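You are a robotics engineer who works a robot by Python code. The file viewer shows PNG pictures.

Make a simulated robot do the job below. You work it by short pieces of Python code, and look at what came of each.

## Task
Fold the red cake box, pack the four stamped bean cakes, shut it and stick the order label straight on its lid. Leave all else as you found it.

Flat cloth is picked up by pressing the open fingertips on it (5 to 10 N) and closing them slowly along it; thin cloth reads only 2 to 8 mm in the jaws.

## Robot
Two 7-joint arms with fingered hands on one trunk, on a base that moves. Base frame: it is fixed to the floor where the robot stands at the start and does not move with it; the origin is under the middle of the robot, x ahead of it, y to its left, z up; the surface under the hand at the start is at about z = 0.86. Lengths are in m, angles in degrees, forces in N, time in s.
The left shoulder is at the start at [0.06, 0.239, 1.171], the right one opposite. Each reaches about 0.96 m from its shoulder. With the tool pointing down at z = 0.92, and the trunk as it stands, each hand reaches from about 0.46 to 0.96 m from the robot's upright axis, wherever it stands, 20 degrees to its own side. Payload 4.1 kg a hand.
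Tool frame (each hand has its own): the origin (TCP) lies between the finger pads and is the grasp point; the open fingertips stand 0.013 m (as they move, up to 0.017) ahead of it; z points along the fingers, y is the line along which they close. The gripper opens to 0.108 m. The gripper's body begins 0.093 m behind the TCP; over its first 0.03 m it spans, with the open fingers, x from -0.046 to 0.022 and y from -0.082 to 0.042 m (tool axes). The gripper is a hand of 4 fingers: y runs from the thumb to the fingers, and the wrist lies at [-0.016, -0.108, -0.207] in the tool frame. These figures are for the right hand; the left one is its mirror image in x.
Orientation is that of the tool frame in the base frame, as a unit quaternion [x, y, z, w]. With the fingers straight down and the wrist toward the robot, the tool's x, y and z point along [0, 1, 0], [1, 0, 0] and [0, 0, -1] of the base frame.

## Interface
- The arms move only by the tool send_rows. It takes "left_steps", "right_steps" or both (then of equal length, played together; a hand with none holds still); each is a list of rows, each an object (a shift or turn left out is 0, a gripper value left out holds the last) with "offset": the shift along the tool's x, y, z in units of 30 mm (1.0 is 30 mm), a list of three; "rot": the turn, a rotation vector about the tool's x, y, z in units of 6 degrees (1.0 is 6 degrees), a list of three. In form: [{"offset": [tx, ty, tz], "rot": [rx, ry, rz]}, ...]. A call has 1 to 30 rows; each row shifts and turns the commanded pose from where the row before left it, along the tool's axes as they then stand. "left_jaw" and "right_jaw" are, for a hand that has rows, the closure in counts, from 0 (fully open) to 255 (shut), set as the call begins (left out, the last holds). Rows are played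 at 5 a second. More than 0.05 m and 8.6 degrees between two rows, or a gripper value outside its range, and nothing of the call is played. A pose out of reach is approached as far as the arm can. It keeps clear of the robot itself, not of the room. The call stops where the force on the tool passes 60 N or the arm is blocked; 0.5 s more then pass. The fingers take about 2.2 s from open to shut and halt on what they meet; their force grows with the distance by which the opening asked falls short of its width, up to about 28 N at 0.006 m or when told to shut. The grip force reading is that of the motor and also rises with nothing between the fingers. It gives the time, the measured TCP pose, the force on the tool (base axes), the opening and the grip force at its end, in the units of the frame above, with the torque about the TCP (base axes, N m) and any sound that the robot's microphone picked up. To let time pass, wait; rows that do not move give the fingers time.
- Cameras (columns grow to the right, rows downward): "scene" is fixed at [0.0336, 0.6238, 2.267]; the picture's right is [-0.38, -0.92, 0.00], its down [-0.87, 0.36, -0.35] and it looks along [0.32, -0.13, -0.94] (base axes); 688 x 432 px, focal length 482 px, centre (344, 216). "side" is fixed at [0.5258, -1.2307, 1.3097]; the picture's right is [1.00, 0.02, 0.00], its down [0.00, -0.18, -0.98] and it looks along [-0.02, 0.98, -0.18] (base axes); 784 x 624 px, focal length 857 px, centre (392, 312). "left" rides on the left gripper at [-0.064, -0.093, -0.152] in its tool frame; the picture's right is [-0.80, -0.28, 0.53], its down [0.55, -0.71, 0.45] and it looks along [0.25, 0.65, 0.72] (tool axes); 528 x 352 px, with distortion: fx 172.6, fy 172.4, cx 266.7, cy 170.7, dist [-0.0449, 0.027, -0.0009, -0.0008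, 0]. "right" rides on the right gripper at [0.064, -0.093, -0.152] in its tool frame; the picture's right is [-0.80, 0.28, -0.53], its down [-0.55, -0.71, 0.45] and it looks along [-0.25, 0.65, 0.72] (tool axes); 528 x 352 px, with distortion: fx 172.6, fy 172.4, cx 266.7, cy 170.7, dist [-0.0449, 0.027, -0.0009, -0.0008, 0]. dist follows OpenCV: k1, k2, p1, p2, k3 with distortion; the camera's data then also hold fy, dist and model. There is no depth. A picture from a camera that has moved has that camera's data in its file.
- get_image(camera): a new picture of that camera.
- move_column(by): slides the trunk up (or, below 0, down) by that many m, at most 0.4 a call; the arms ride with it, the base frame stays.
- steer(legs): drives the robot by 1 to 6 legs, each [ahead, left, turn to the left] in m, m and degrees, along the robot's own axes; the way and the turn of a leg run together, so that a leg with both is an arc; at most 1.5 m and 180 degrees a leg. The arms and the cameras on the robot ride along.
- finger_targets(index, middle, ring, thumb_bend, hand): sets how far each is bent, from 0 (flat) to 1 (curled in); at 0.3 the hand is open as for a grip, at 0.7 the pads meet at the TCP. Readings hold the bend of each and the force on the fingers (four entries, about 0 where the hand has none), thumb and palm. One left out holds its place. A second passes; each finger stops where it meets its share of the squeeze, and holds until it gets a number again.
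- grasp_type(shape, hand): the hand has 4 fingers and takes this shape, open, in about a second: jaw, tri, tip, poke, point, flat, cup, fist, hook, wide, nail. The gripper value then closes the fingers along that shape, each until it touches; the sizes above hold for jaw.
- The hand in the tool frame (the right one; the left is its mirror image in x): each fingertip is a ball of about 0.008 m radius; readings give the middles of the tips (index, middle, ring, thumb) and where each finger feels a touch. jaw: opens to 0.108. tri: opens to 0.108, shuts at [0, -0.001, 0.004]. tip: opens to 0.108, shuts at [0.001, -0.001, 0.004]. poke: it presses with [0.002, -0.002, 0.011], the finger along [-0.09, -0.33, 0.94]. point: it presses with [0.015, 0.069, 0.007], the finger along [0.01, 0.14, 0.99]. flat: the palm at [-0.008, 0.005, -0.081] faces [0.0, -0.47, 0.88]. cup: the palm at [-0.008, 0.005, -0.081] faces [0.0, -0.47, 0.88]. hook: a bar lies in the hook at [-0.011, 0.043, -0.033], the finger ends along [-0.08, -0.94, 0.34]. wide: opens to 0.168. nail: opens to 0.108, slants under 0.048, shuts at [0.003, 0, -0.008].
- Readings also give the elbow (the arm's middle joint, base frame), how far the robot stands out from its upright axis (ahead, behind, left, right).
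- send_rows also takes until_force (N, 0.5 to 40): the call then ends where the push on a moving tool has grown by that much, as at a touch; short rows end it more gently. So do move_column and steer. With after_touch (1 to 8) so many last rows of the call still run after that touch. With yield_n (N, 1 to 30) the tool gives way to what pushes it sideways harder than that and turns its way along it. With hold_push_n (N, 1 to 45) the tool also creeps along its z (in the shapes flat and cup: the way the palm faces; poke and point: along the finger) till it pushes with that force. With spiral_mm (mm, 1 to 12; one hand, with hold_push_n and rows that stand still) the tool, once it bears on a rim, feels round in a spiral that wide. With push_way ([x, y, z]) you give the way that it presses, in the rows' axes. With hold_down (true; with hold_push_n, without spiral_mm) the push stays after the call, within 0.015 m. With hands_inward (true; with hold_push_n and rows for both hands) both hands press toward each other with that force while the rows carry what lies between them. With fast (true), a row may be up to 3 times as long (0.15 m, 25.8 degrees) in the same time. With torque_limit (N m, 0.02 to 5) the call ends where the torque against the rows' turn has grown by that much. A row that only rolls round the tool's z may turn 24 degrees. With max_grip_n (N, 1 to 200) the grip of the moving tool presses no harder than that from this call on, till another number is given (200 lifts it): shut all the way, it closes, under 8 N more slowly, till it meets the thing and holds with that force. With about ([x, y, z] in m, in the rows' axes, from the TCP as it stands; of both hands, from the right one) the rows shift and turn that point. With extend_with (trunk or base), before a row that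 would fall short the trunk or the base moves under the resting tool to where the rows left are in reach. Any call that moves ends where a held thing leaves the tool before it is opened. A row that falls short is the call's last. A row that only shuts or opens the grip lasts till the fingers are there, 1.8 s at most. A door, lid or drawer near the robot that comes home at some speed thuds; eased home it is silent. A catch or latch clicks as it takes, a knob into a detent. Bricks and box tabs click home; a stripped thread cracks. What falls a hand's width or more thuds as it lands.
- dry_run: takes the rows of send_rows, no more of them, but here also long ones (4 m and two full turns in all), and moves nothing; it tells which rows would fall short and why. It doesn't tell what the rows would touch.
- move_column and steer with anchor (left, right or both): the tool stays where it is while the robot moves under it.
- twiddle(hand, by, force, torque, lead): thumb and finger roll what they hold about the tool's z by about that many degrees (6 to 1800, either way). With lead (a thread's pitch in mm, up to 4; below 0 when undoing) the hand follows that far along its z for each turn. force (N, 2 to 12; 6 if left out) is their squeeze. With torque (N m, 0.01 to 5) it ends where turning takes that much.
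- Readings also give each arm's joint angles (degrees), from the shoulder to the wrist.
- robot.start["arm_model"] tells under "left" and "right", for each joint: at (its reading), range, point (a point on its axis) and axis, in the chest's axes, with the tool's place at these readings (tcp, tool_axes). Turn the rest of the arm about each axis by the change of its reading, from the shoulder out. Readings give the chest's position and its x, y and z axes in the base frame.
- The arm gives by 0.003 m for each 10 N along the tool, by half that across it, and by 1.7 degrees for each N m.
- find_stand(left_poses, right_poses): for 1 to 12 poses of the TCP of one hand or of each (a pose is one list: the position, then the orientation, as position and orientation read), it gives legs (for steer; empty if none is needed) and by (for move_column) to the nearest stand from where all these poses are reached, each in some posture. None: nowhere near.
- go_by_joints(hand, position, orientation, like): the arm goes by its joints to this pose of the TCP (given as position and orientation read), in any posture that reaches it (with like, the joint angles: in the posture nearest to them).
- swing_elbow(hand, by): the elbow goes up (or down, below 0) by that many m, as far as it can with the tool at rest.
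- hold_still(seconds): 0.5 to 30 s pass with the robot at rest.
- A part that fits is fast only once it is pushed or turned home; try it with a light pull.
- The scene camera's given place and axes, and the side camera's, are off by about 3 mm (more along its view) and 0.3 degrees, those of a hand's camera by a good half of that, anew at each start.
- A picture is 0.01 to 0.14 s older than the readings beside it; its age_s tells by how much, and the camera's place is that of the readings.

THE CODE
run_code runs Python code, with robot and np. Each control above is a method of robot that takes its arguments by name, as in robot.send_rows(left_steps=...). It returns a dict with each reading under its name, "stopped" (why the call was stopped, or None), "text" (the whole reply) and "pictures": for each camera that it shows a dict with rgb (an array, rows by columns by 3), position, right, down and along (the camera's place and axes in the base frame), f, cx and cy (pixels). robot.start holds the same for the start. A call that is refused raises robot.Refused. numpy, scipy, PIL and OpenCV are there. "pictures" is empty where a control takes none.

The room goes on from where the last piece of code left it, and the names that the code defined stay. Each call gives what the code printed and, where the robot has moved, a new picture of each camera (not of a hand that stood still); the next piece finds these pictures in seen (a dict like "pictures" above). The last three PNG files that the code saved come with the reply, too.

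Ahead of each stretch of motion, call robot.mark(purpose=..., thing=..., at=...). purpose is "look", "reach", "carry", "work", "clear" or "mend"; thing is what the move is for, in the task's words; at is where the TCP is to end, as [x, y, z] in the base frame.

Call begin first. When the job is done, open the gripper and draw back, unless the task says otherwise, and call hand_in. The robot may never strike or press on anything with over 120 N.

Request:
begin()

```text
The code runs in /workdir/runs/start0.
time_s: 0.0
left_position: [0.4, 0.5424, 1.0721]
left_orientation: [0.707, 0.707, -0.001, -0.001]
left_wrist_force: [0.2, -0.8, 1.2]
left_wrist_torque: [-0.01, -0.02, -0.02]
left_width: 0.1075
left_gripper_force: 0.0
left_shape: jaw
left_bend: [0.3, 0.3, 0.3, 0.3]
left_finger forces: [0.1, 0.0, 0.1, 0.0, 0.1, 0.0]
left_fingertips: [[-0.0087, 0.0609, 0.0042], [0.0102, 0.0622, 0.0045], [0.0285, 0.062, 0.0005], [0.007, -0.0616, 0.0015]]
left_joint angles: [-26.7, 75.6, 52.4, 133.2, 82.9, -83.8, 25.8]
left_elbow: [-0.0033, 0.6093, 1.1087]
right_position: [0.5625, 0.0071, 1.156]
right_orientation: [0.707, 0.707, -0.001, -0.002]
right_wrist_force: [-0.3, 0.8, 0.6]
right_wrist_torque: [0.02, 0.01, 0.01]
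right_width: 0.1074
right_gripper_force: 0.1
right_shape: jaw
right_bend: [0.3, 0.3, 0.3, 0.3]
right_finger forces: [0.0, 0.1, 0.0, 0.0, 0.0, 0.1]
right_fingertips: [[0.0084, 0.0612, 0.0043], [-0.0099, 0.0623, 0.0032], [-0.0276, 0.0619, 0.0002], [-0.0067, -0.0609, 0.0019]]
right_joint angles: [101.6, 42.7, -61.6, 101.0, -106.2, 96.5, -102.4]
right_elbow: [0.4403, -0.3381, 1.3182]
trunk travel left (down, up): [-0.675, 0.265]
robot x, y, heading: [0.0021, 0.0038, -0.1]
stands out: [0.644, 0.289, 0.685, 0.403]
chest position: [0.0042, 0.0022, 1.1684]
chest axes: [[1.0, 0.0, -0.0029], [0.0, 1.0, -0.0019], [0.0029, 0.0019, 1.0]]
at 0 s; pictures: scene, right, left, side
```

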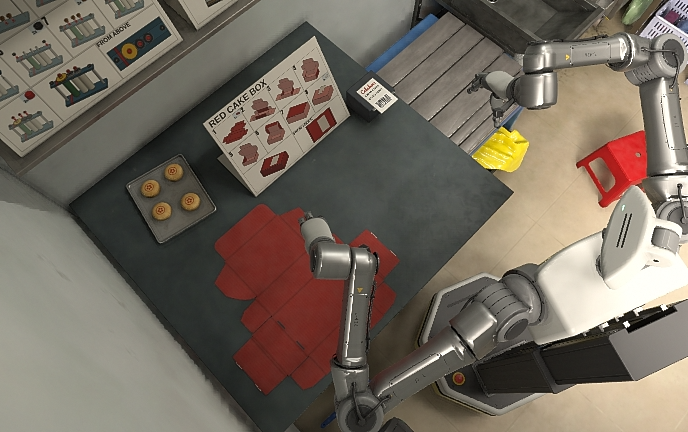

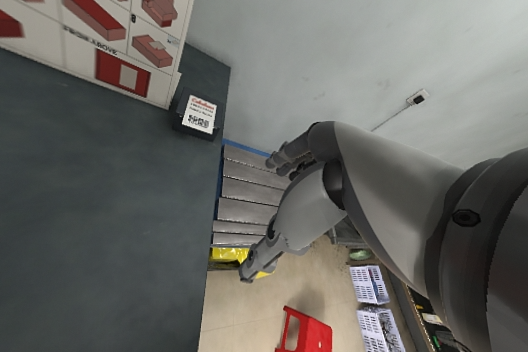

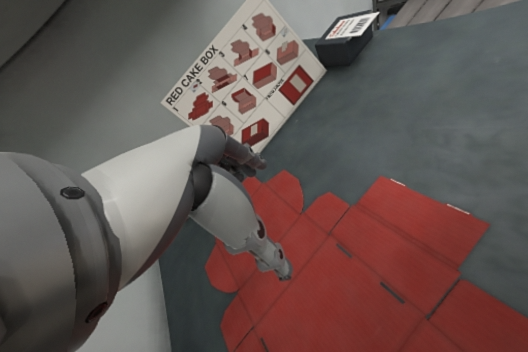

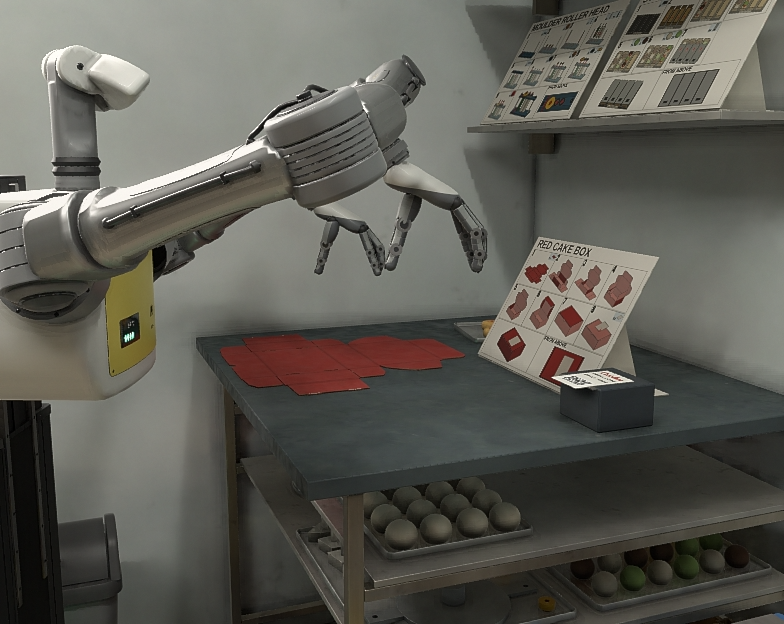

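```python
from PIL import Image
import cv2, os, json
print(robot.start.keys())
P=robot.start['pictures']
for k,v in P.items():
    print(k,{a:(b if a!='rgb' else b.shape) for a,b in v.items()})
def crop(p,box,s,name):
    im=Image.fromarray(p['rgb'] if isinstance(p,dict) else p).crop(box)
    im=im.resize((int(im.width*s),int(im.height*s)),Image.LANCZOS); im.save(name)
crop(P['scene'],(190,20,410,210),5,'a.png')
crop(P['side'],(460,220,680,440),5,'b.png')
crop(P['scene'],(190,180,420,410),4.5,'c.png')
print(robot.start['arm_model'])
print(os.getcwd())
```

```text
dict_keys(['stopped', 'text', 'time_s', 'left_position', 'left_orientation', 'left_wrist_force', 'left_wrist_torque', 'left_width', 'left_gripper_force', 'left_shape', 'left_bend', 'left_finger forces', 'left_fingertips', 'left_joint angles', 'left_elbow', 'right_position', 'right_orientation', 'right_wrist_force', 'right_wrist_torque', 'right_width', 'right_gripper_force', 'right_shape', 'right_bend', 'right_finger forces', 'right_fingertips', 'right_joint angles', 'right_elbow', 'trunk travel left (down, up)', 'robot x, y, heading', 'stands out', 'chest position', 'chest axes', 'pictures', 'arm_model'])
scene {'position': array([0.0336, 0.6238, 2.267 ]), 'right': array([-0.3835, -0.9236,  0.    ]), 'down': array([-0.8656,  0.3594, -0.3487]), 'along': array([ 0.322 , -0.1337, -0.9372]), 'f': 481.8, 'cx': 344.0, 'cy': 216.0, 'age_s': 0.025, 'rgb': (432, 688, 3)}
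right {'position': array([0.4693, 0.0732, 1.3069]), 'right': array([ 0.2842, -0.7967,  0.5334]), 'down': array([-0.7061, -0.5503, -0.4457]), 'along': array([ 0.6486, -0.25  , -0.7189]), 'f': 172.6, 'cx': 266.7, 'cy': 170.7, 'fy': 172.4, 'dist': array([-0.0449,  0.027 , -0.0009, -0.0008,  0.    ]), 'model': 'radial', 'age_s': 0.019, 'rgb': (352, 528, 3)}
left {'position': array([0.308 , 0.4785, 1.2241]), 'right': array([-0.2852, -0.7978, -0.5312]), 'down': array([-0.7056,  0.5499, -0.4469]), 'along': array([ 0.6487,  0.2473, -0.7198]), 'f': 172.6, 'cx': 266.7, 'cy': 170.7, 'fy': 172.4, 'dist': array([-0.0449,  0.027 , -0.0009, -0.0008,  0.    ]), 'model': 'radial', 'age_s': 0.044, 'rgb': (352, 528, 3)}
side {'position': array([ 0.5258, -1.2307,  1.3097]), 'right': array([0.9998, 0.0175, 0.    ]), 'down': array([ 0.0031, -0.1778, -0.9841]), 'along': array([-0.0172,  0.9839, -0.1778]), 'f': 857.2, 'cx': 392.0, 'cy': 312.0, 'age_s': 0.038, 'rgb': (624, 784, 3)}
{'left': {'at': [-26.7, 75.56, 52.44, 133.21, 82.92, -83.76, 25.8], 'range': [[-66.0, 170.0], [-23.0, 147.0], [-147.0, 147.0], [2.0, 144.0], [-164.0, 164.0], [-115.0, 115.0], [-172.0, 172.0]], 'point': [[0.0666, 0.1634, 0.0008], [0.0569, 0.2363, 0.0031], [0.0299, 0.3457, -0.0193], [-0.0064, 0.6104, -0.0576], [0.0886, 0.5929, -0.0046], [0.2858, 0.554, 0.1148], [0.3191, 0.5542, 0.071]], 'axis': [[0.0009, -0.9548, -0.2973], [0.8946, 0.1336, -0.4264], [0.2351, -0.9522, 0.1949], [0.4776, -0.0615, -0.8764], [-0.7779, 0.4341, -0.4543], [-0.3464, -0.8995, -0.2663], [-0.6057, -0.0023, 0.7957]], 'slides': [False, False, False, False, False, False, False], 'tcp': [0.395, 0.5384, -0.0917], 'tool_axes': [[0.0, 1.0, 0.0029], [1.0, -0.0001, 0.0048], [0.0048, 0.0029, -1.0]]}, 'right': {'at': [101.59, 42.69, -61.59, 101.03, -106.18, 96.55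, -102.39], 'range': [[-66.0, 170.0], [-23.0, 147.0], [-147.0, 147.0], [2.0, 144.0], [-164.0, 164.0], [-115.0, 115.0], [-172.0, 172.0]], 'point': [[0.0666, -0.1679, 0.0002], [0.0879, -0.2338, 0.0251], [0.1893, -0.275, 0.0598], [0.4347, -0.342, 0.1498], [0.4744, -0.2451, 0.1844], [0.4463, -0.0133, 0.1959], [0.4796, -0.0132, 0.1521]], 'axis': [[-0.0008, -0.9559, 0.2937], [0.2035, -0.2877, -0.9358], [0.8834, -0.3582, 0.3023], [-0.3799, -0.1695, 0.9094], [0.1005, 0.9697, 0.2227], [-0.7773, 0.2162, -0.5908], [0.6056, 0.0024, -0.7958]], 'slides': [False, False, False, False, False, False, False], 'tcp': [0.5554, 0.0035, -0.0105], 'tool_axes': [[-0.0001, 1.0, 0.003], [1.0, 0.0001, 0.0047], [0.0047, 0.003, -1.0]]}}
/workdir/runs/start0
at 0 s; pictures: a.png, b.png, c.png
```

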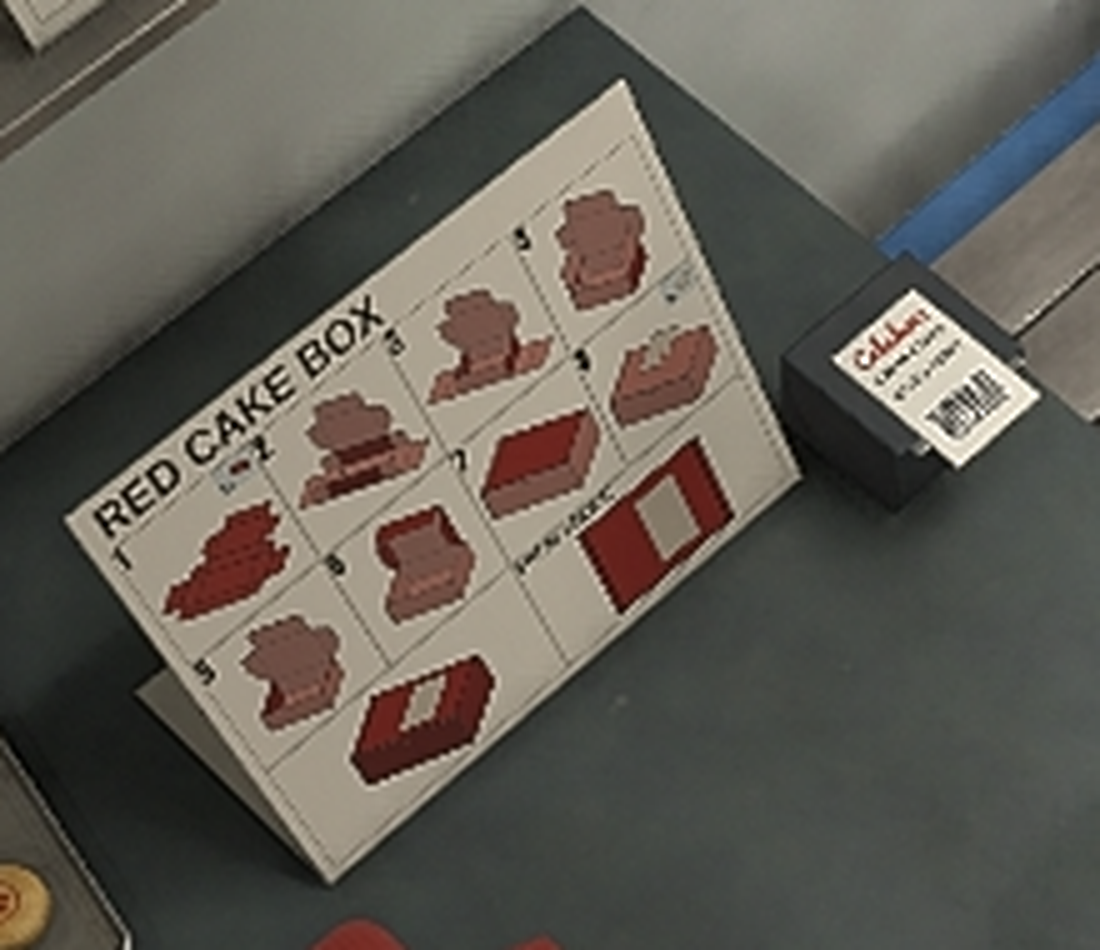

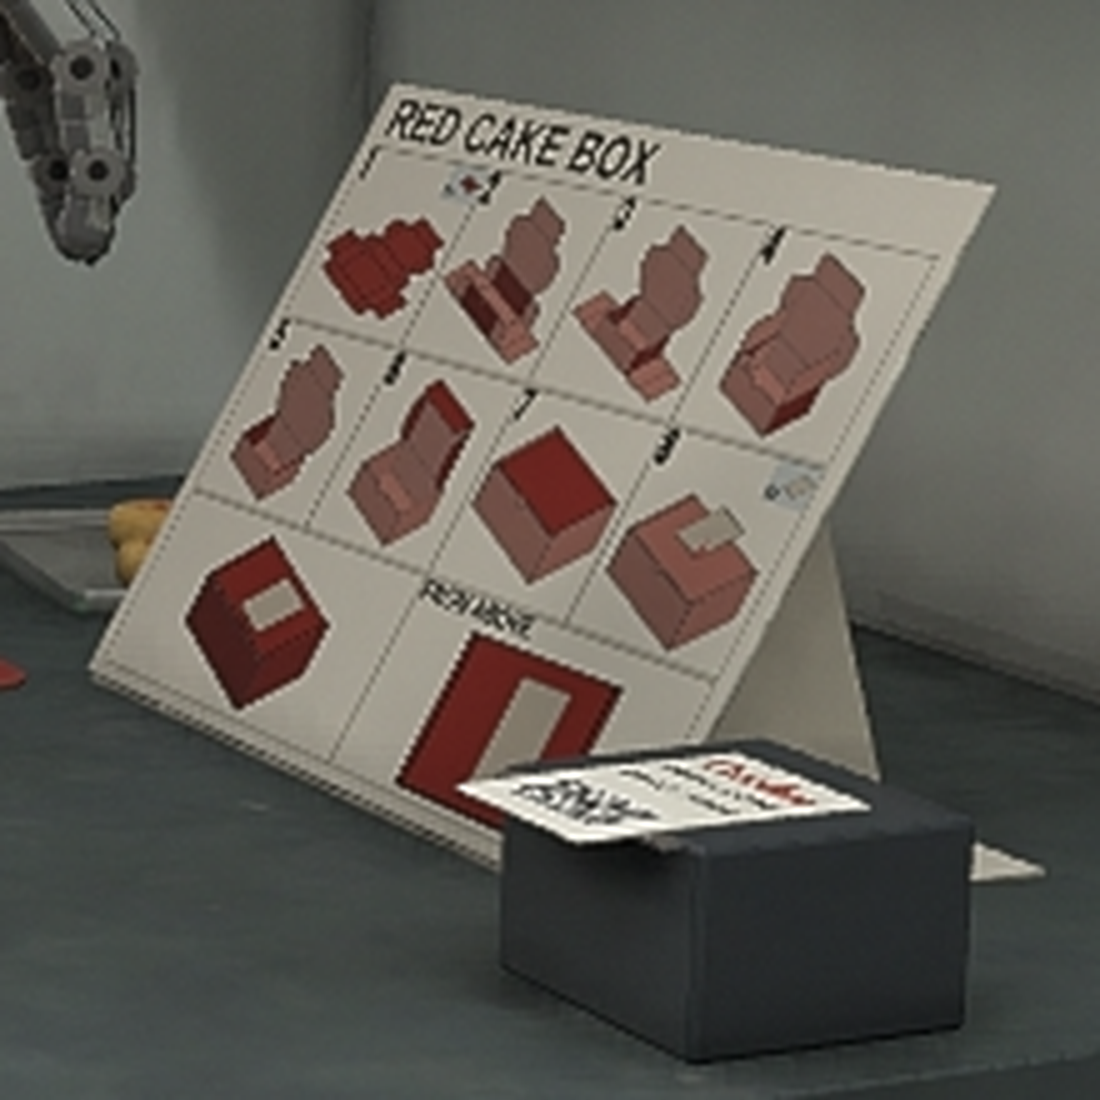

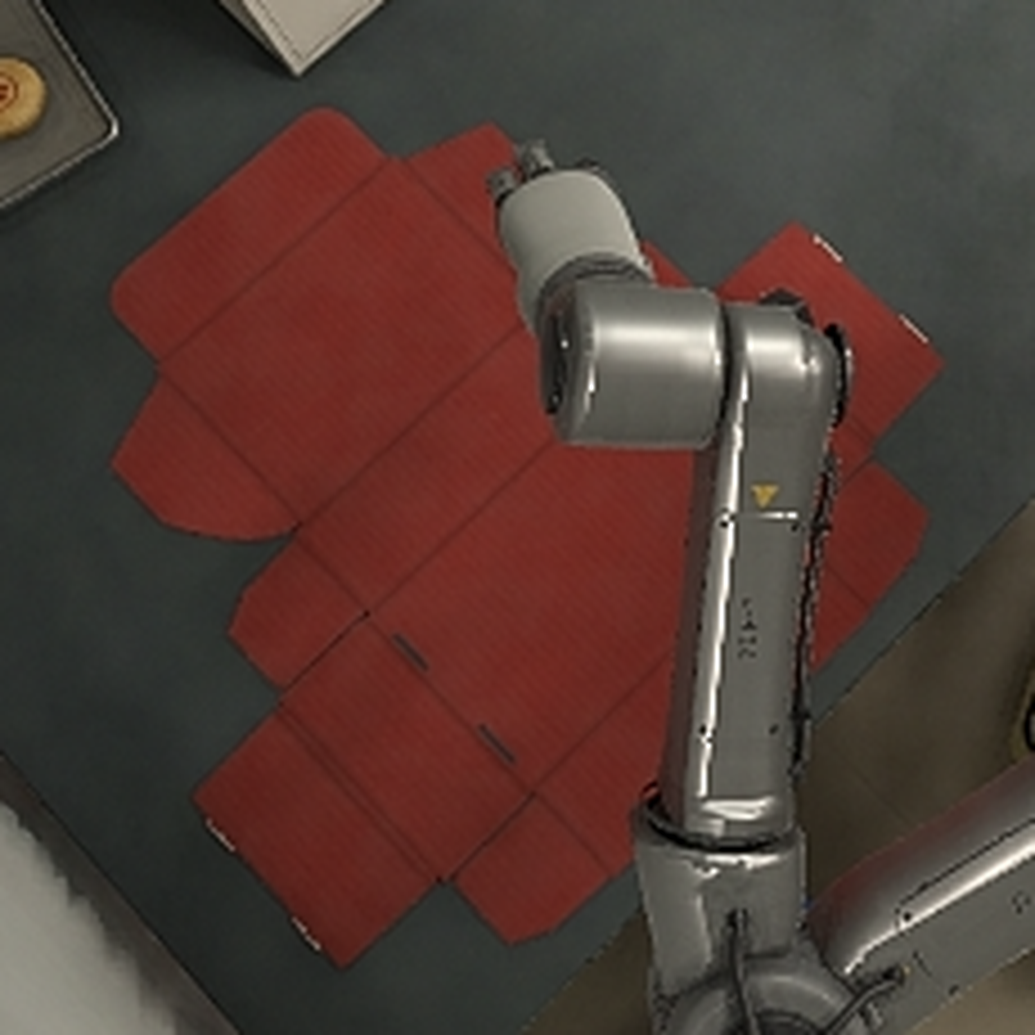

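```python
from scipy.spatial.transform import Rotation as Rot
from PIL import ImageDraw
def proj(c,X):
    X=np.asarray(X,float); d=X-c['position']
    x=d@c['right']; y=d@c['down']; z=d@c['along']
    x=x/z; y=y/z
    if 'dist' in c:
        k1,k2,p1,p2,k3=c['dist']; r2=x*x+y*y; g=1+k1*r2+k2*r2*r2+k3*r2**3
        xd=x*g+2*p1*x*y+p2*(r2+2*x*x); yd=y*g+p1*(r2+2*y*y)+2*p2*x*y
        u=c['f']*xd+c['cx']; v=c['fy']*yd+c['cy']
    else:
        u=c['f']*x+c['cx']; v=c['f']*y+c['cy']
    u=np.where(z>0.01,u,-1e4)
    return np.stack([u,v],-1)
def ray(c,uv):
    u,v=uv
    if 'dist' in c:
        K=np.array([[c['f'],0,c['cx']],[0,c['fy'],c['cy']],[0,0,1]])
        x,y=cv2.undistortPointsIter(np.array([[[u,v]]],float),K,np.array(c['dist']),None,None,(3,100,1e-9))[0,0]
    else:
        x=(u-c['cx'])/c['f']; y=(v-c['cy'])/c['f']
    d=c['right']*x+c['down']*y+c['along']; return d/np.linalg.norm(d)
def hit(c,uv,z):
    d=ray(c,uv); return c['position']+d*(z-c['position'][2])/d[2]
def tri(*obs):
    A=np.zeros((3,3)); b=np.zeros(3)
    for c,uv in obs:
        d=ray(c,uv); M=np.eye(3)-np.outer(d,d); A+=M; b+=M@c['position']
    X=np.linalg.solve(A,b)
    return X,[float(np.linalg.norm(np.cross(X-c['position'],ray(c,uv)))) for c,uv in obs]
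def ortho(c,z,xr,yr,res,name=None,grid=0.05):
    # picture: up = +x, left = +y
    xs=np.arange(xr[1],xr[0],-res); ys=np.arange(yr[1],yr[0],-res)
    X,Y=np.meshgrid(xs,ys,indexing='ij')
    uv=proj(c,np.stack([X,Y,np.full_like(X,z)],-1)).astype(np.float32)-0.5*0
    im=cv2.remap(c['rgb'],uv[...,0]-0.5,uv[...,1]-0.5,cv2.INTER_CUBIC)
    im=Image.fromarray(im); d=ImageDraw.Draw(im,'RGBA')
    if grid:
        for x in np.arange(np.ceil(xr[0]/grid)*grid,xr[1],grid):
            r=(xr[1]-x)/res; d.line([(0,r),(im.width,r)],fill=(255,255,0,50)); d.text((2,r),'%.2f'%x,fill=(255,255,0,255))
        for y in np.arange(np.ceil(yr[0]/grid)*grid,yr[1],grid):
            r=(yr[1]-y)/res; d.line([(r,0),(r,im.height)],fill=(255,255,0,50)); d.text((r+2,2),'%.2f'%y,fill=(255,255,0,255))
    if name: im.save(name)
    return im
ortho(P['scene'],0.86,(0.1,1.15),(-0.1,1.15),0.001,'a.png')
ortho(P['left'],0.86,(0.15,0.8),(0.2,1.0),0.0007,'b.png')
crop(P['side'],(180,300,500,430),4,'c.png')
```

```text
at 0 s; pictures: a.png, b.png, c.png
```

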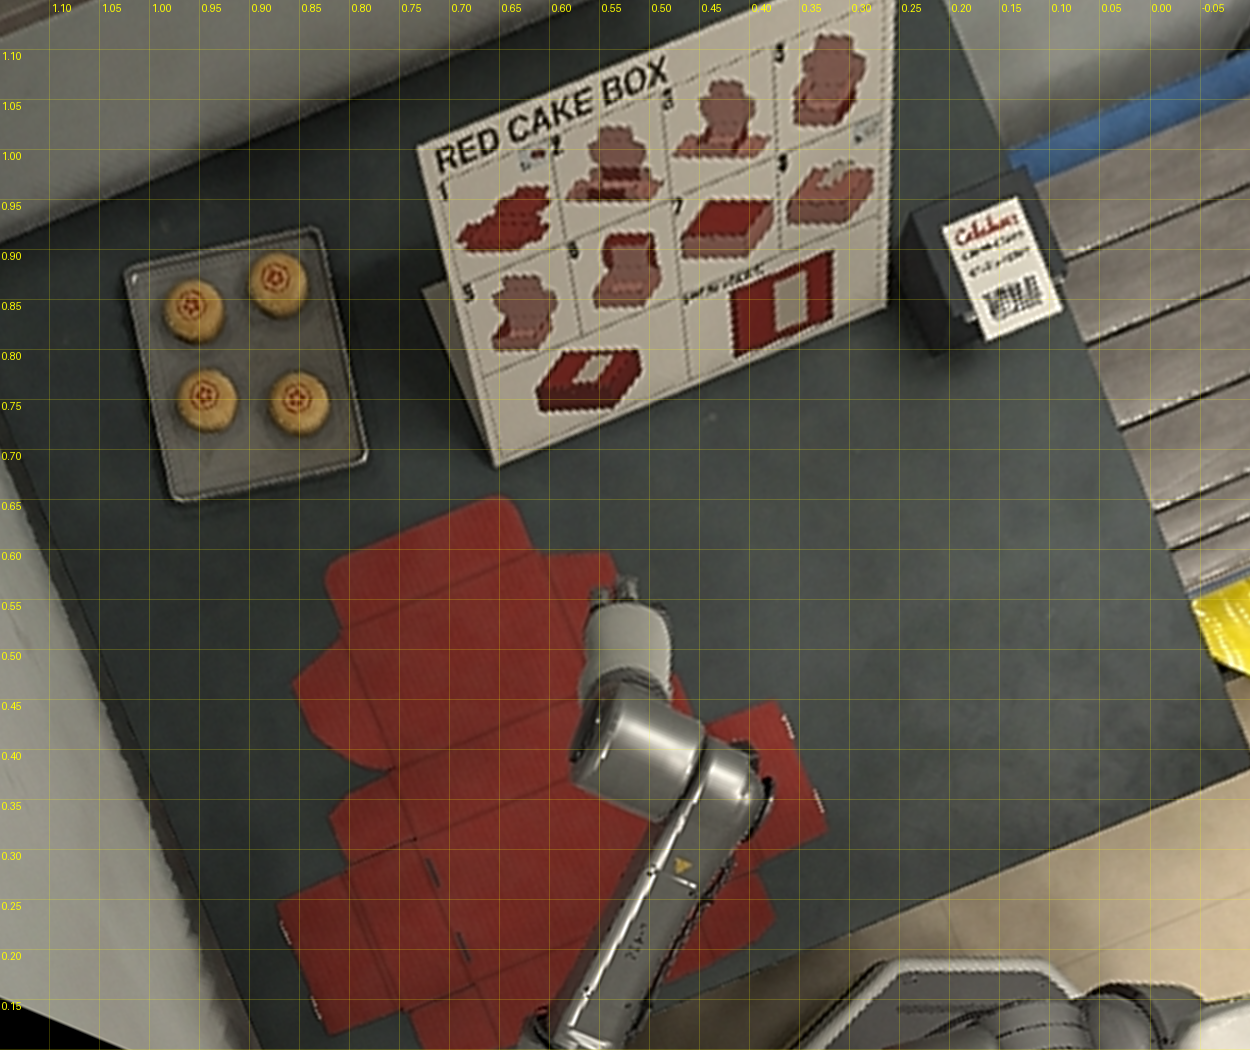

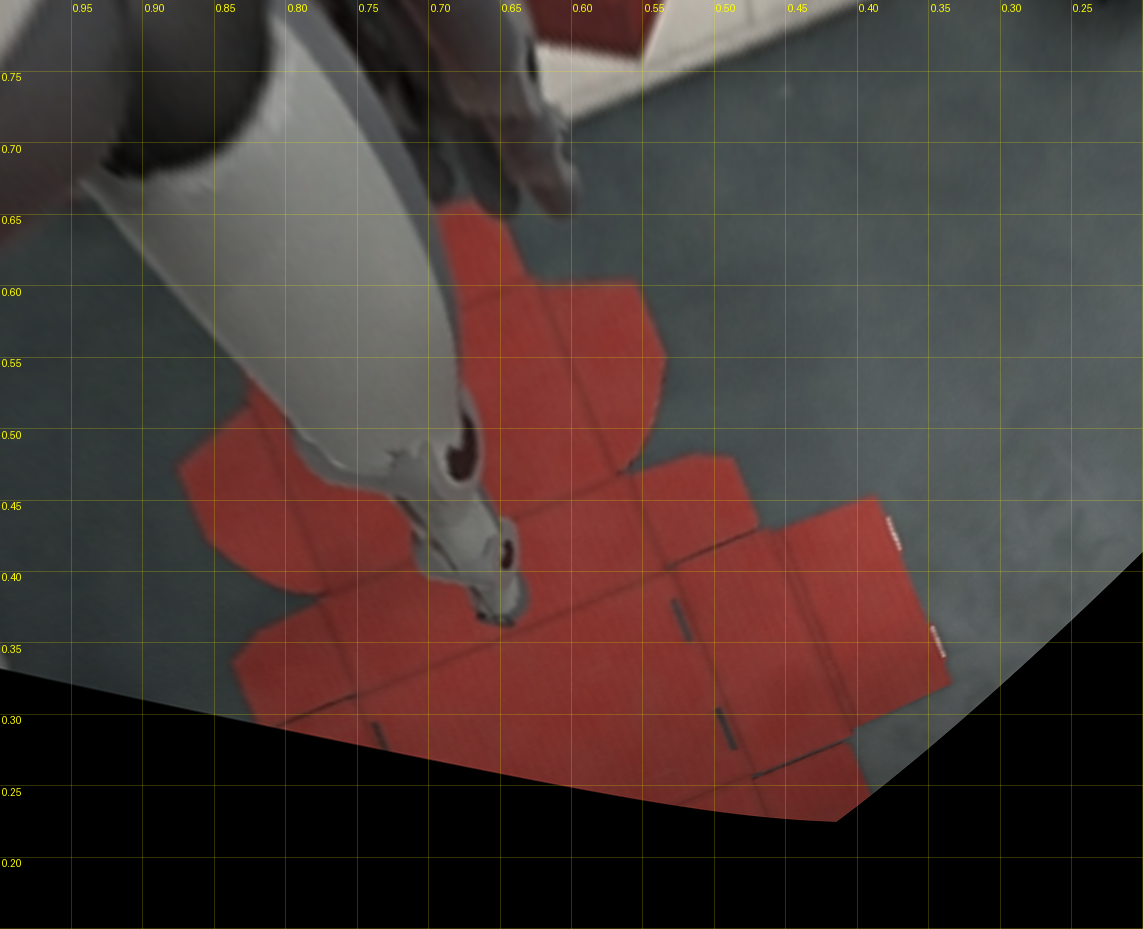

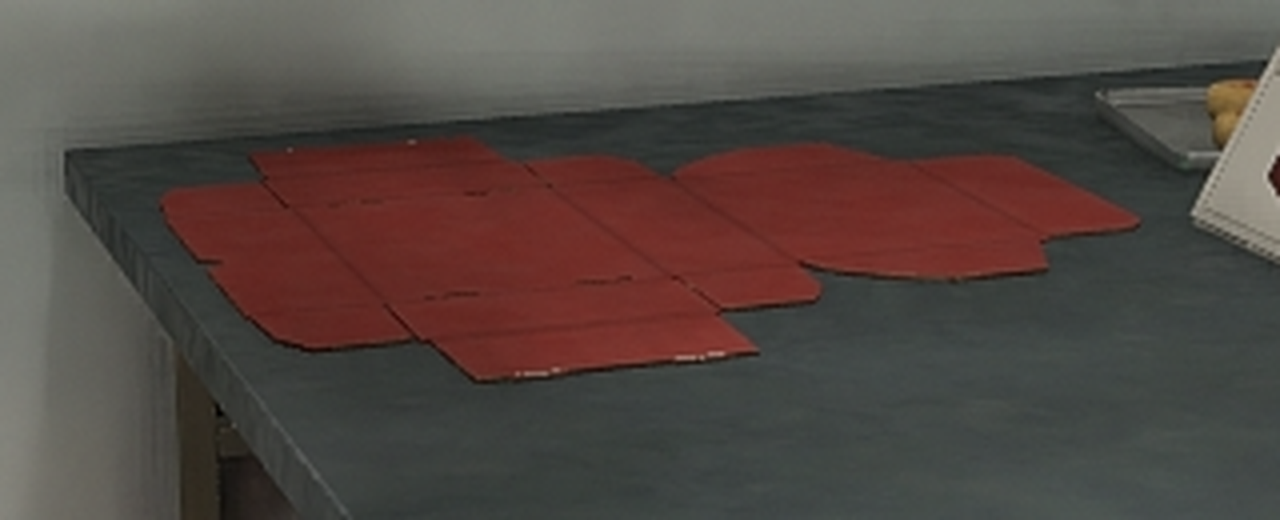

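```python
def avg(cam,n=6):
    acc=None
    for i in range(n):
        r=robot.get_image(camera=cam); p=r['pictures'][cam]
        acc=p['rgb'].astype(float) if acc is None else acc+p['rgb']
    p=dict(p); p['rgb']=(acc/n).round().astype(np.uint8); return p
A={k:avg(k) for k in ['scene','side','left','right']}
def zoom(p,box,s,name,step=10,gain=1.0,pts=None,lines=None):
    a=np.clip(p['rgb'].astype(float)*gain,0,255).astype(np.uint8)
    im=Image.fromarray(a).crop(box); im=im.resize((int(im.width*s),int(im.height*s)),Image.BICUBIC)
    d=ImageDraw.Draw(im,'RGBA')
    if step:
        for u in range((box[0]//step+1)*step,box[2],step):
            d.line([((u-box[0])*s,0),((u-box[0])*s,8)],fill=(255,255,0,255)); d.text(((u-box[0])*s+2,8),str(u),fill=(255,255,0,255))
        for v in range((box[1]//step+1)*step,box[3],step):
            d.line([(0,(v-box[1])*s),(8,(v-box[1])*s)],fill=(255,255,0,255)); d.text((10,(v-box[1])*s-4),str(v),fill=(255,255,0,255))
    if lines is not None:
        for L in lines:
            q=(proj(p,np.array(L))-np.array(box[:2]))*s
            if (q[:,0]>-5000).all(): d.line([tuple(x) for x in q],fill=(0,255,255,170),width=1)
    if pts is not None:
        for X in pts:
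            q=(proj(p,np.array(X))-np.array(box[:2]))*s
            d.ellipse([q[0]-3,q[1]-3,q[0]+3,q[1]+3],outline=(0,255,0,255))
    if name: im.save(name)
    return im
zoom(A['side'],(190,325,380,405),7,'a.png',gain=1.8)
zoom(A['side'],(330,325,490,385),8,'b.png',gain=1.8)
zoom(A['left'],(190,155,528,352),4,'c.png',gain=1.5,step=20)
```

```text
at 0 s; pictures: a.png, b.png, c.png
```

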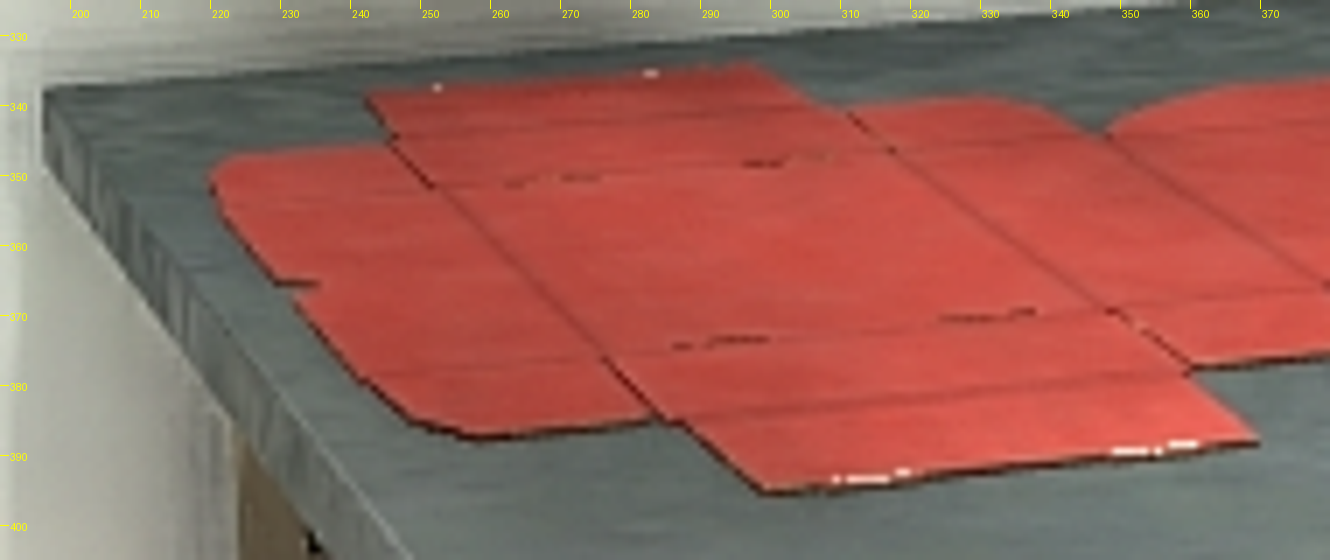

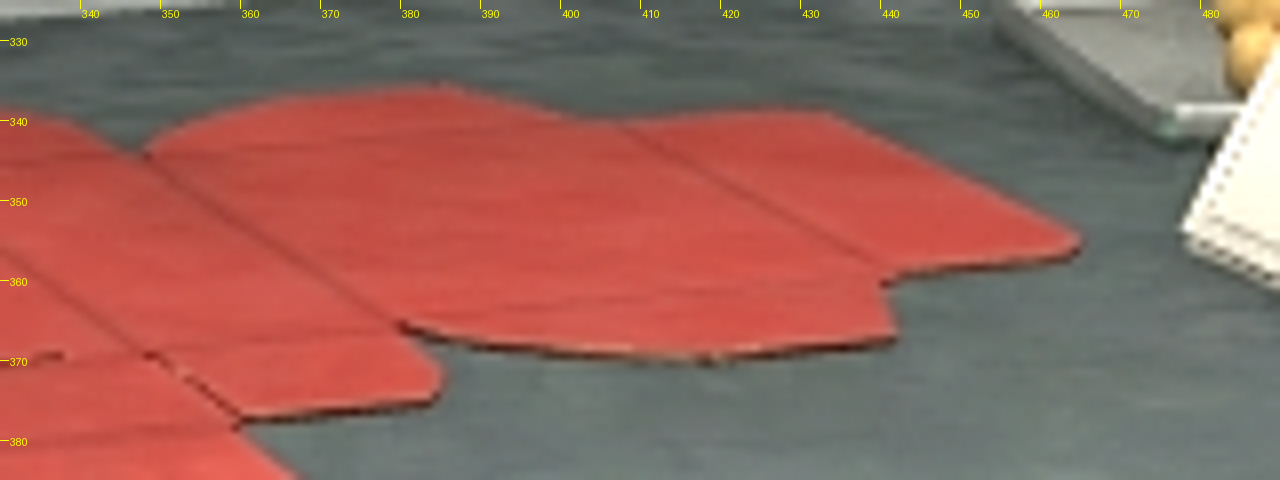

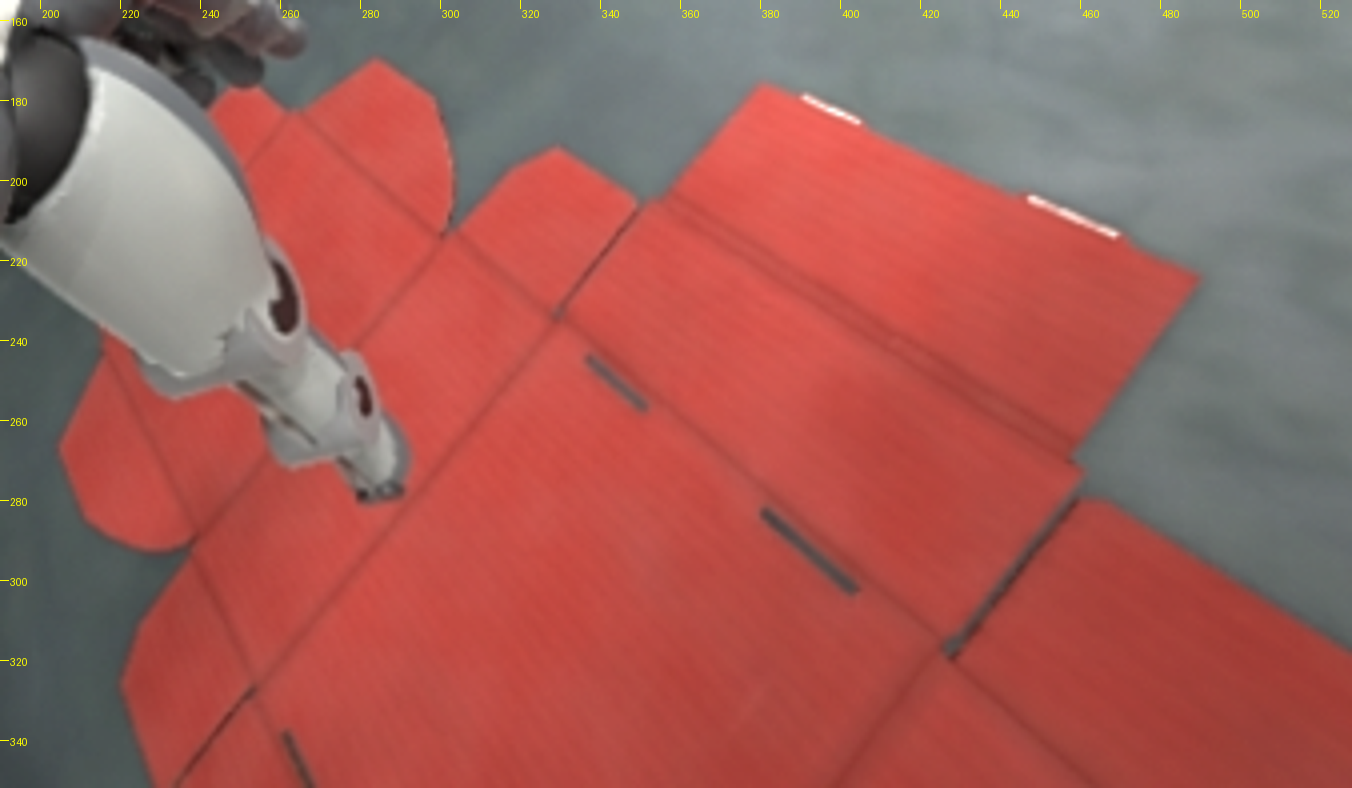

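```python
zoom(A['scene'],(205,195,325,315),9,'a.png',gain=1.8)
zoom(A['scene'],(222,290,342,400),9,'b.png',gain=1.8)
zoom(A['scene'],(325,220,415,340),9,'c.png',gain=1.8)
```

```text
at 0 s; pictures: a.png, b.png, c.png
```

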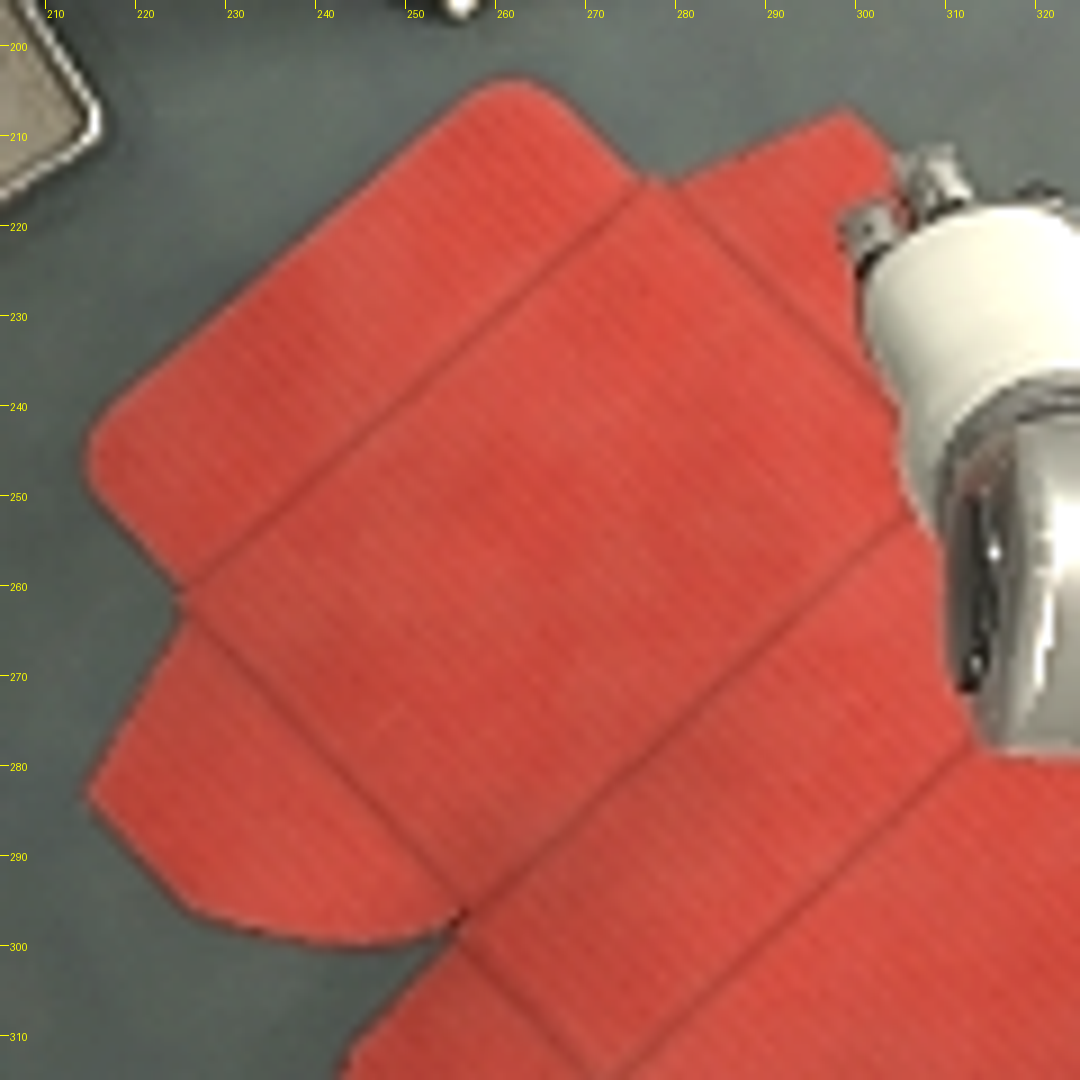

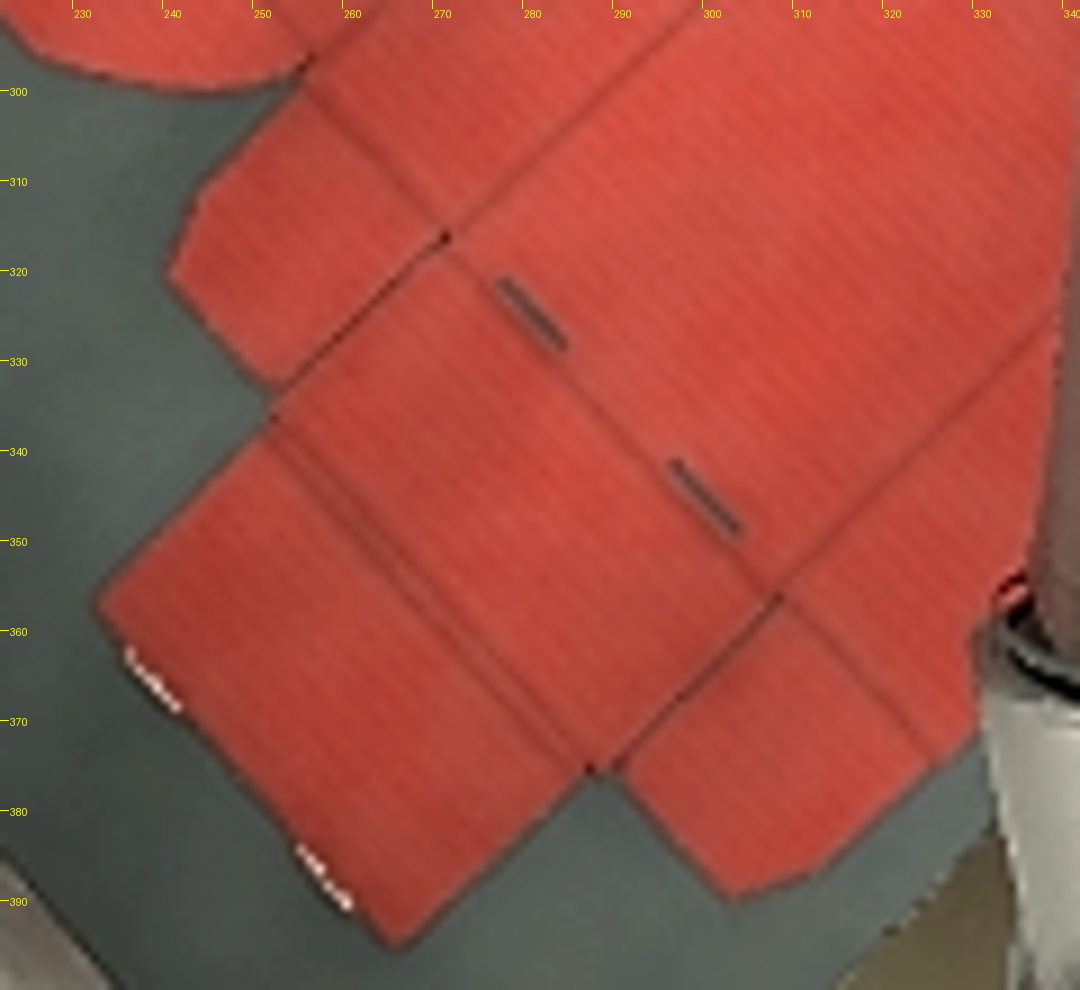

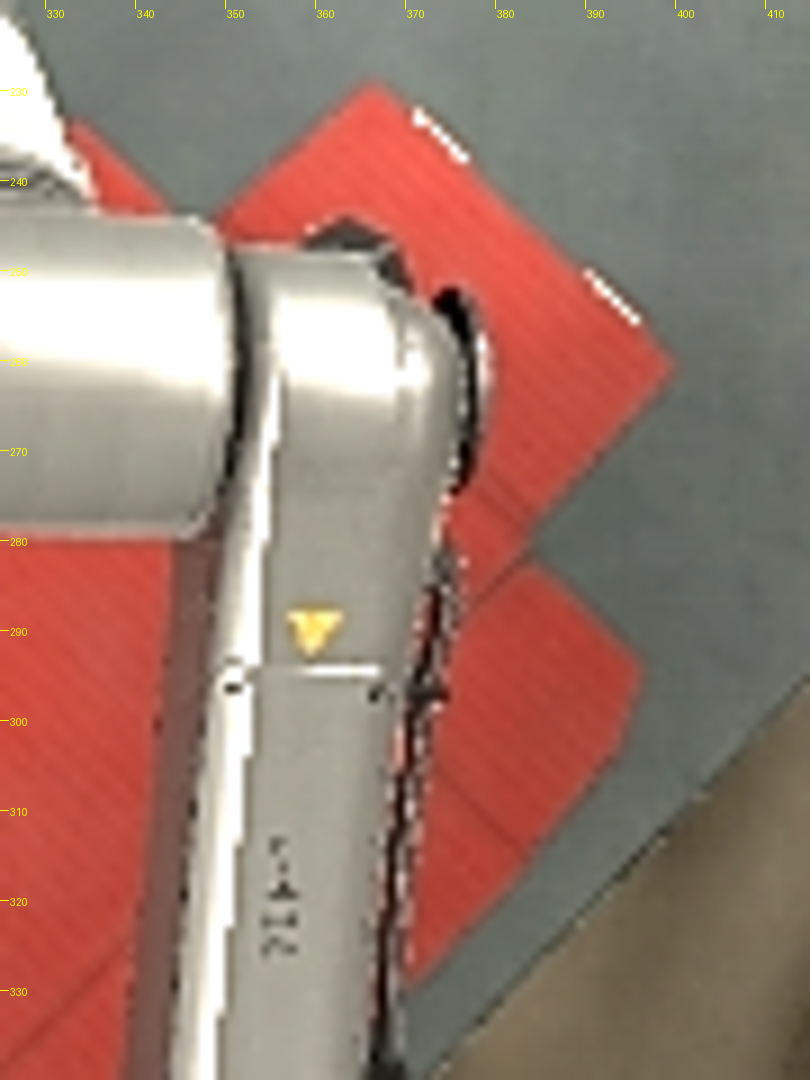

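```python
S,D,L=A['scene'],A['side'],A['left']
obs={
'lidFL':[(S,(225.6,260.8)),(D,(406.9,340.4))],
'lidFR':[(S,(277.0,215.3)),(D,(441.6,359.0))],
'wingL':[(S,(214.8,283.1)),(D,(385.6,335.5)),(L,(204.8,266.8))],
'wingR':[(S,(299.2,207.0)),(D,(442.1,367.5)),(L,(284,169.5))],
'BL':[(S,(271.4,316.7)),(D,(317.4,346.4)),(L,(253.5,327.0))],
'FL':[(S,(308.4,356.3)),(D,(251.7,351.7))],
'BR':[(D,(348.3,369.4)),(L,(329.0,234.8))],
'FR':[(D,(276.1,376.1)),(L,(426.8,318.0))],
'iLB':[(S,(232.3,357.0)),(D,(297.9,333.9))],
'iLF':[(S,(266.2,395.6)),(D,(241.7,338.3))],
'iRB':[(S,(366.6,228.9)),(D,(370.0,387.9)),(L,(380.5,175.5))],
'iRF':[(S,(400.2,260.7)),(D,(298.9,395.0)),(L,(490.5,224.3))],
}
np.set_printoptions(precision=4,suppress=True,linewidth=160)
for k,o in obs.items():
    X,e=tri(*o); print(k,X,np.round(e,4),[hit(c,uv,0.863)[:2] for c,uv in o if c is not D])
```

```text
lidFL [0.5221 0.8069 0.8699] [0.0045 0.0045] [array([0.5198, 0.8072])]
lidFR [0.5996 0.6154 0.8695] [0.0038 0.0038] [array([0.5981, 0.6151])]
wingL [0.4681 0.8581 0.8725] [0.0044 0.0052 0.0028] [array([0.467 , 0.8574]), array([0.4714, 0.8717])]
wingR [0.598  0.5479 0.8682] [0.0065 0.0035 0.0063] [array([0.5975, 0.5415]), array([0.6011, 0.5552])]
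BL [0.3126 0.738  0.872 ] [0.0051 0.0033 0.0035] [array([0.31  , 0.7358]), array([0.3137, 0.7489])]
FL [0.1685 0.6771 0.8712] [0.0029 0.0029] [array([0.1664, 0.6768])]
BR [0.4013 0.5324 0.8669] [0.0012 0.0012] [array([0.4011, 0.5328])]
FR [0.258  0.473  0.8674] [0.0001 0.0001] [array([0.2573, 0.473 ])]
iLB [0.2489 0.8737 0.872 ] [0.0038 0.0038] [array([0.2465, 0.8745])]
iLF [0.1174 0.82   0.8719] [0.0038 0.0038] [array([0.1142, 0.8204])]
iRB [0.452  0.3828 0.8667] [0.0072 0.0031 0.0063] [array([0.4502, 0.3755]), array([0.453 , 0.3884])]
iRF [0.3209 0.3298 0.8663] [0.0071 0.0025 0.0063] [array([0.3188, 0.3225]), array([0.3219, 0.3351])]
at 0 s; pictures: none, as the robot has not moved
```

```python
import time
from scipy.optimize import least_squares
def adj(c,d):
    c=dict(c); R=Rot.from_rotvec(d[3:6]).as_matrix()
    c['position']=c['position']+d[:3]
    for k in ['right','down','along']: c[k]=R@c[k]
    return c
def blankpts(q):
    hu,hv,iu,iv,lu,lv,wu,wv=q
    return {'BL':(hu,hv),'FL':(-hu,hv),'BR':(hu,-hv),'FR':(-hu,-hv),'iLB':(iu,iv),'iLF':(-iu,iv),'iRB':(iu,-iv),'iRF':(-iu,-iv),
            'lidFL':(lu,lv),'lidFR':(lu,-lv),'wingL':(wu,wv),'wingR':(wu,-wv)}
def res(x):
    cx,cy,th,z=x[:4]; B=blankpts(x[4:12]); cs={id(S):adj(S,x[12:18]),id(D):adj(D,x[18:24]),id(L):adj(L,x[24:30])}
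    r=[]
    for k,o in obs.items():
        u,v=B[k]; X=np.array([cx+u*np.cos(th)-v*np.sin(th),cy+u*np.sin(th)+v*np.cos(th),z])
        for c,uv in o: r+=list((proj(cs[id(c)],X)-np.array(uv))/0.5)
    sg=np.array([.003]*3+[np.radians(.25)]*3)
    r+=list(x[12:18]/sg)+list(x[18:24]/sg)+list(x[24:30]/(sg*.55))
    return np.array(r)
x0=np.r_[0.285,0.607,np.radians(22),0.863,0.078,0.114,0.07,0.26,0.3,0.1,0.27,0.17,np.zeros(18)]
f=least_squares(res,x0); x=f.x
print(x[:2],np.degrees(x[2]),x[3],x[4:12]); print(x[12:].reshape(3,6)); print(np.sqrt((f.fun**2).mean()))
cov=np.linalg.inv(f.jac.T@f.jac); print(np.sqrt(np.diag(cov))[:12])
dS,dD,dL=x[12:18],x[18:24],x[24:30]
ortho(adj(S,dS),0.0,(-1.0,1.0),(-1.2,1.3),0.0025,'a.png',grid=0.2)
ortho(adj(S,dS),0.25,(-1.0,1.0),(-1.2,1.3),0.0025,'b.png',grid=0.2)
```

```text
[0.2852 0.6098] 22.231717268033425 0.8609824908957536 [0.0784 0.117  0.0711 0.27   0.3006 0.1037 0.2712 0.1714]
[[ 0.      0.0021  0.0014  0.0066 -0.0016  0.0009]
 [ 0.0001  0.0011  0.0008 -0.0041 -0.0016  0.0011]
 [-0.0001 -0.0009 -0.0007 -0.0014  0.0004 -0.0006]]
0.4054221828388287
[0.0018 0.0019 0.0019 0.002  0.0003 0.0006 0.0003 0.0008 0.001  0.0009 0.0009 0.0008]
at 0 s; pictures: a.png, b.png
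```

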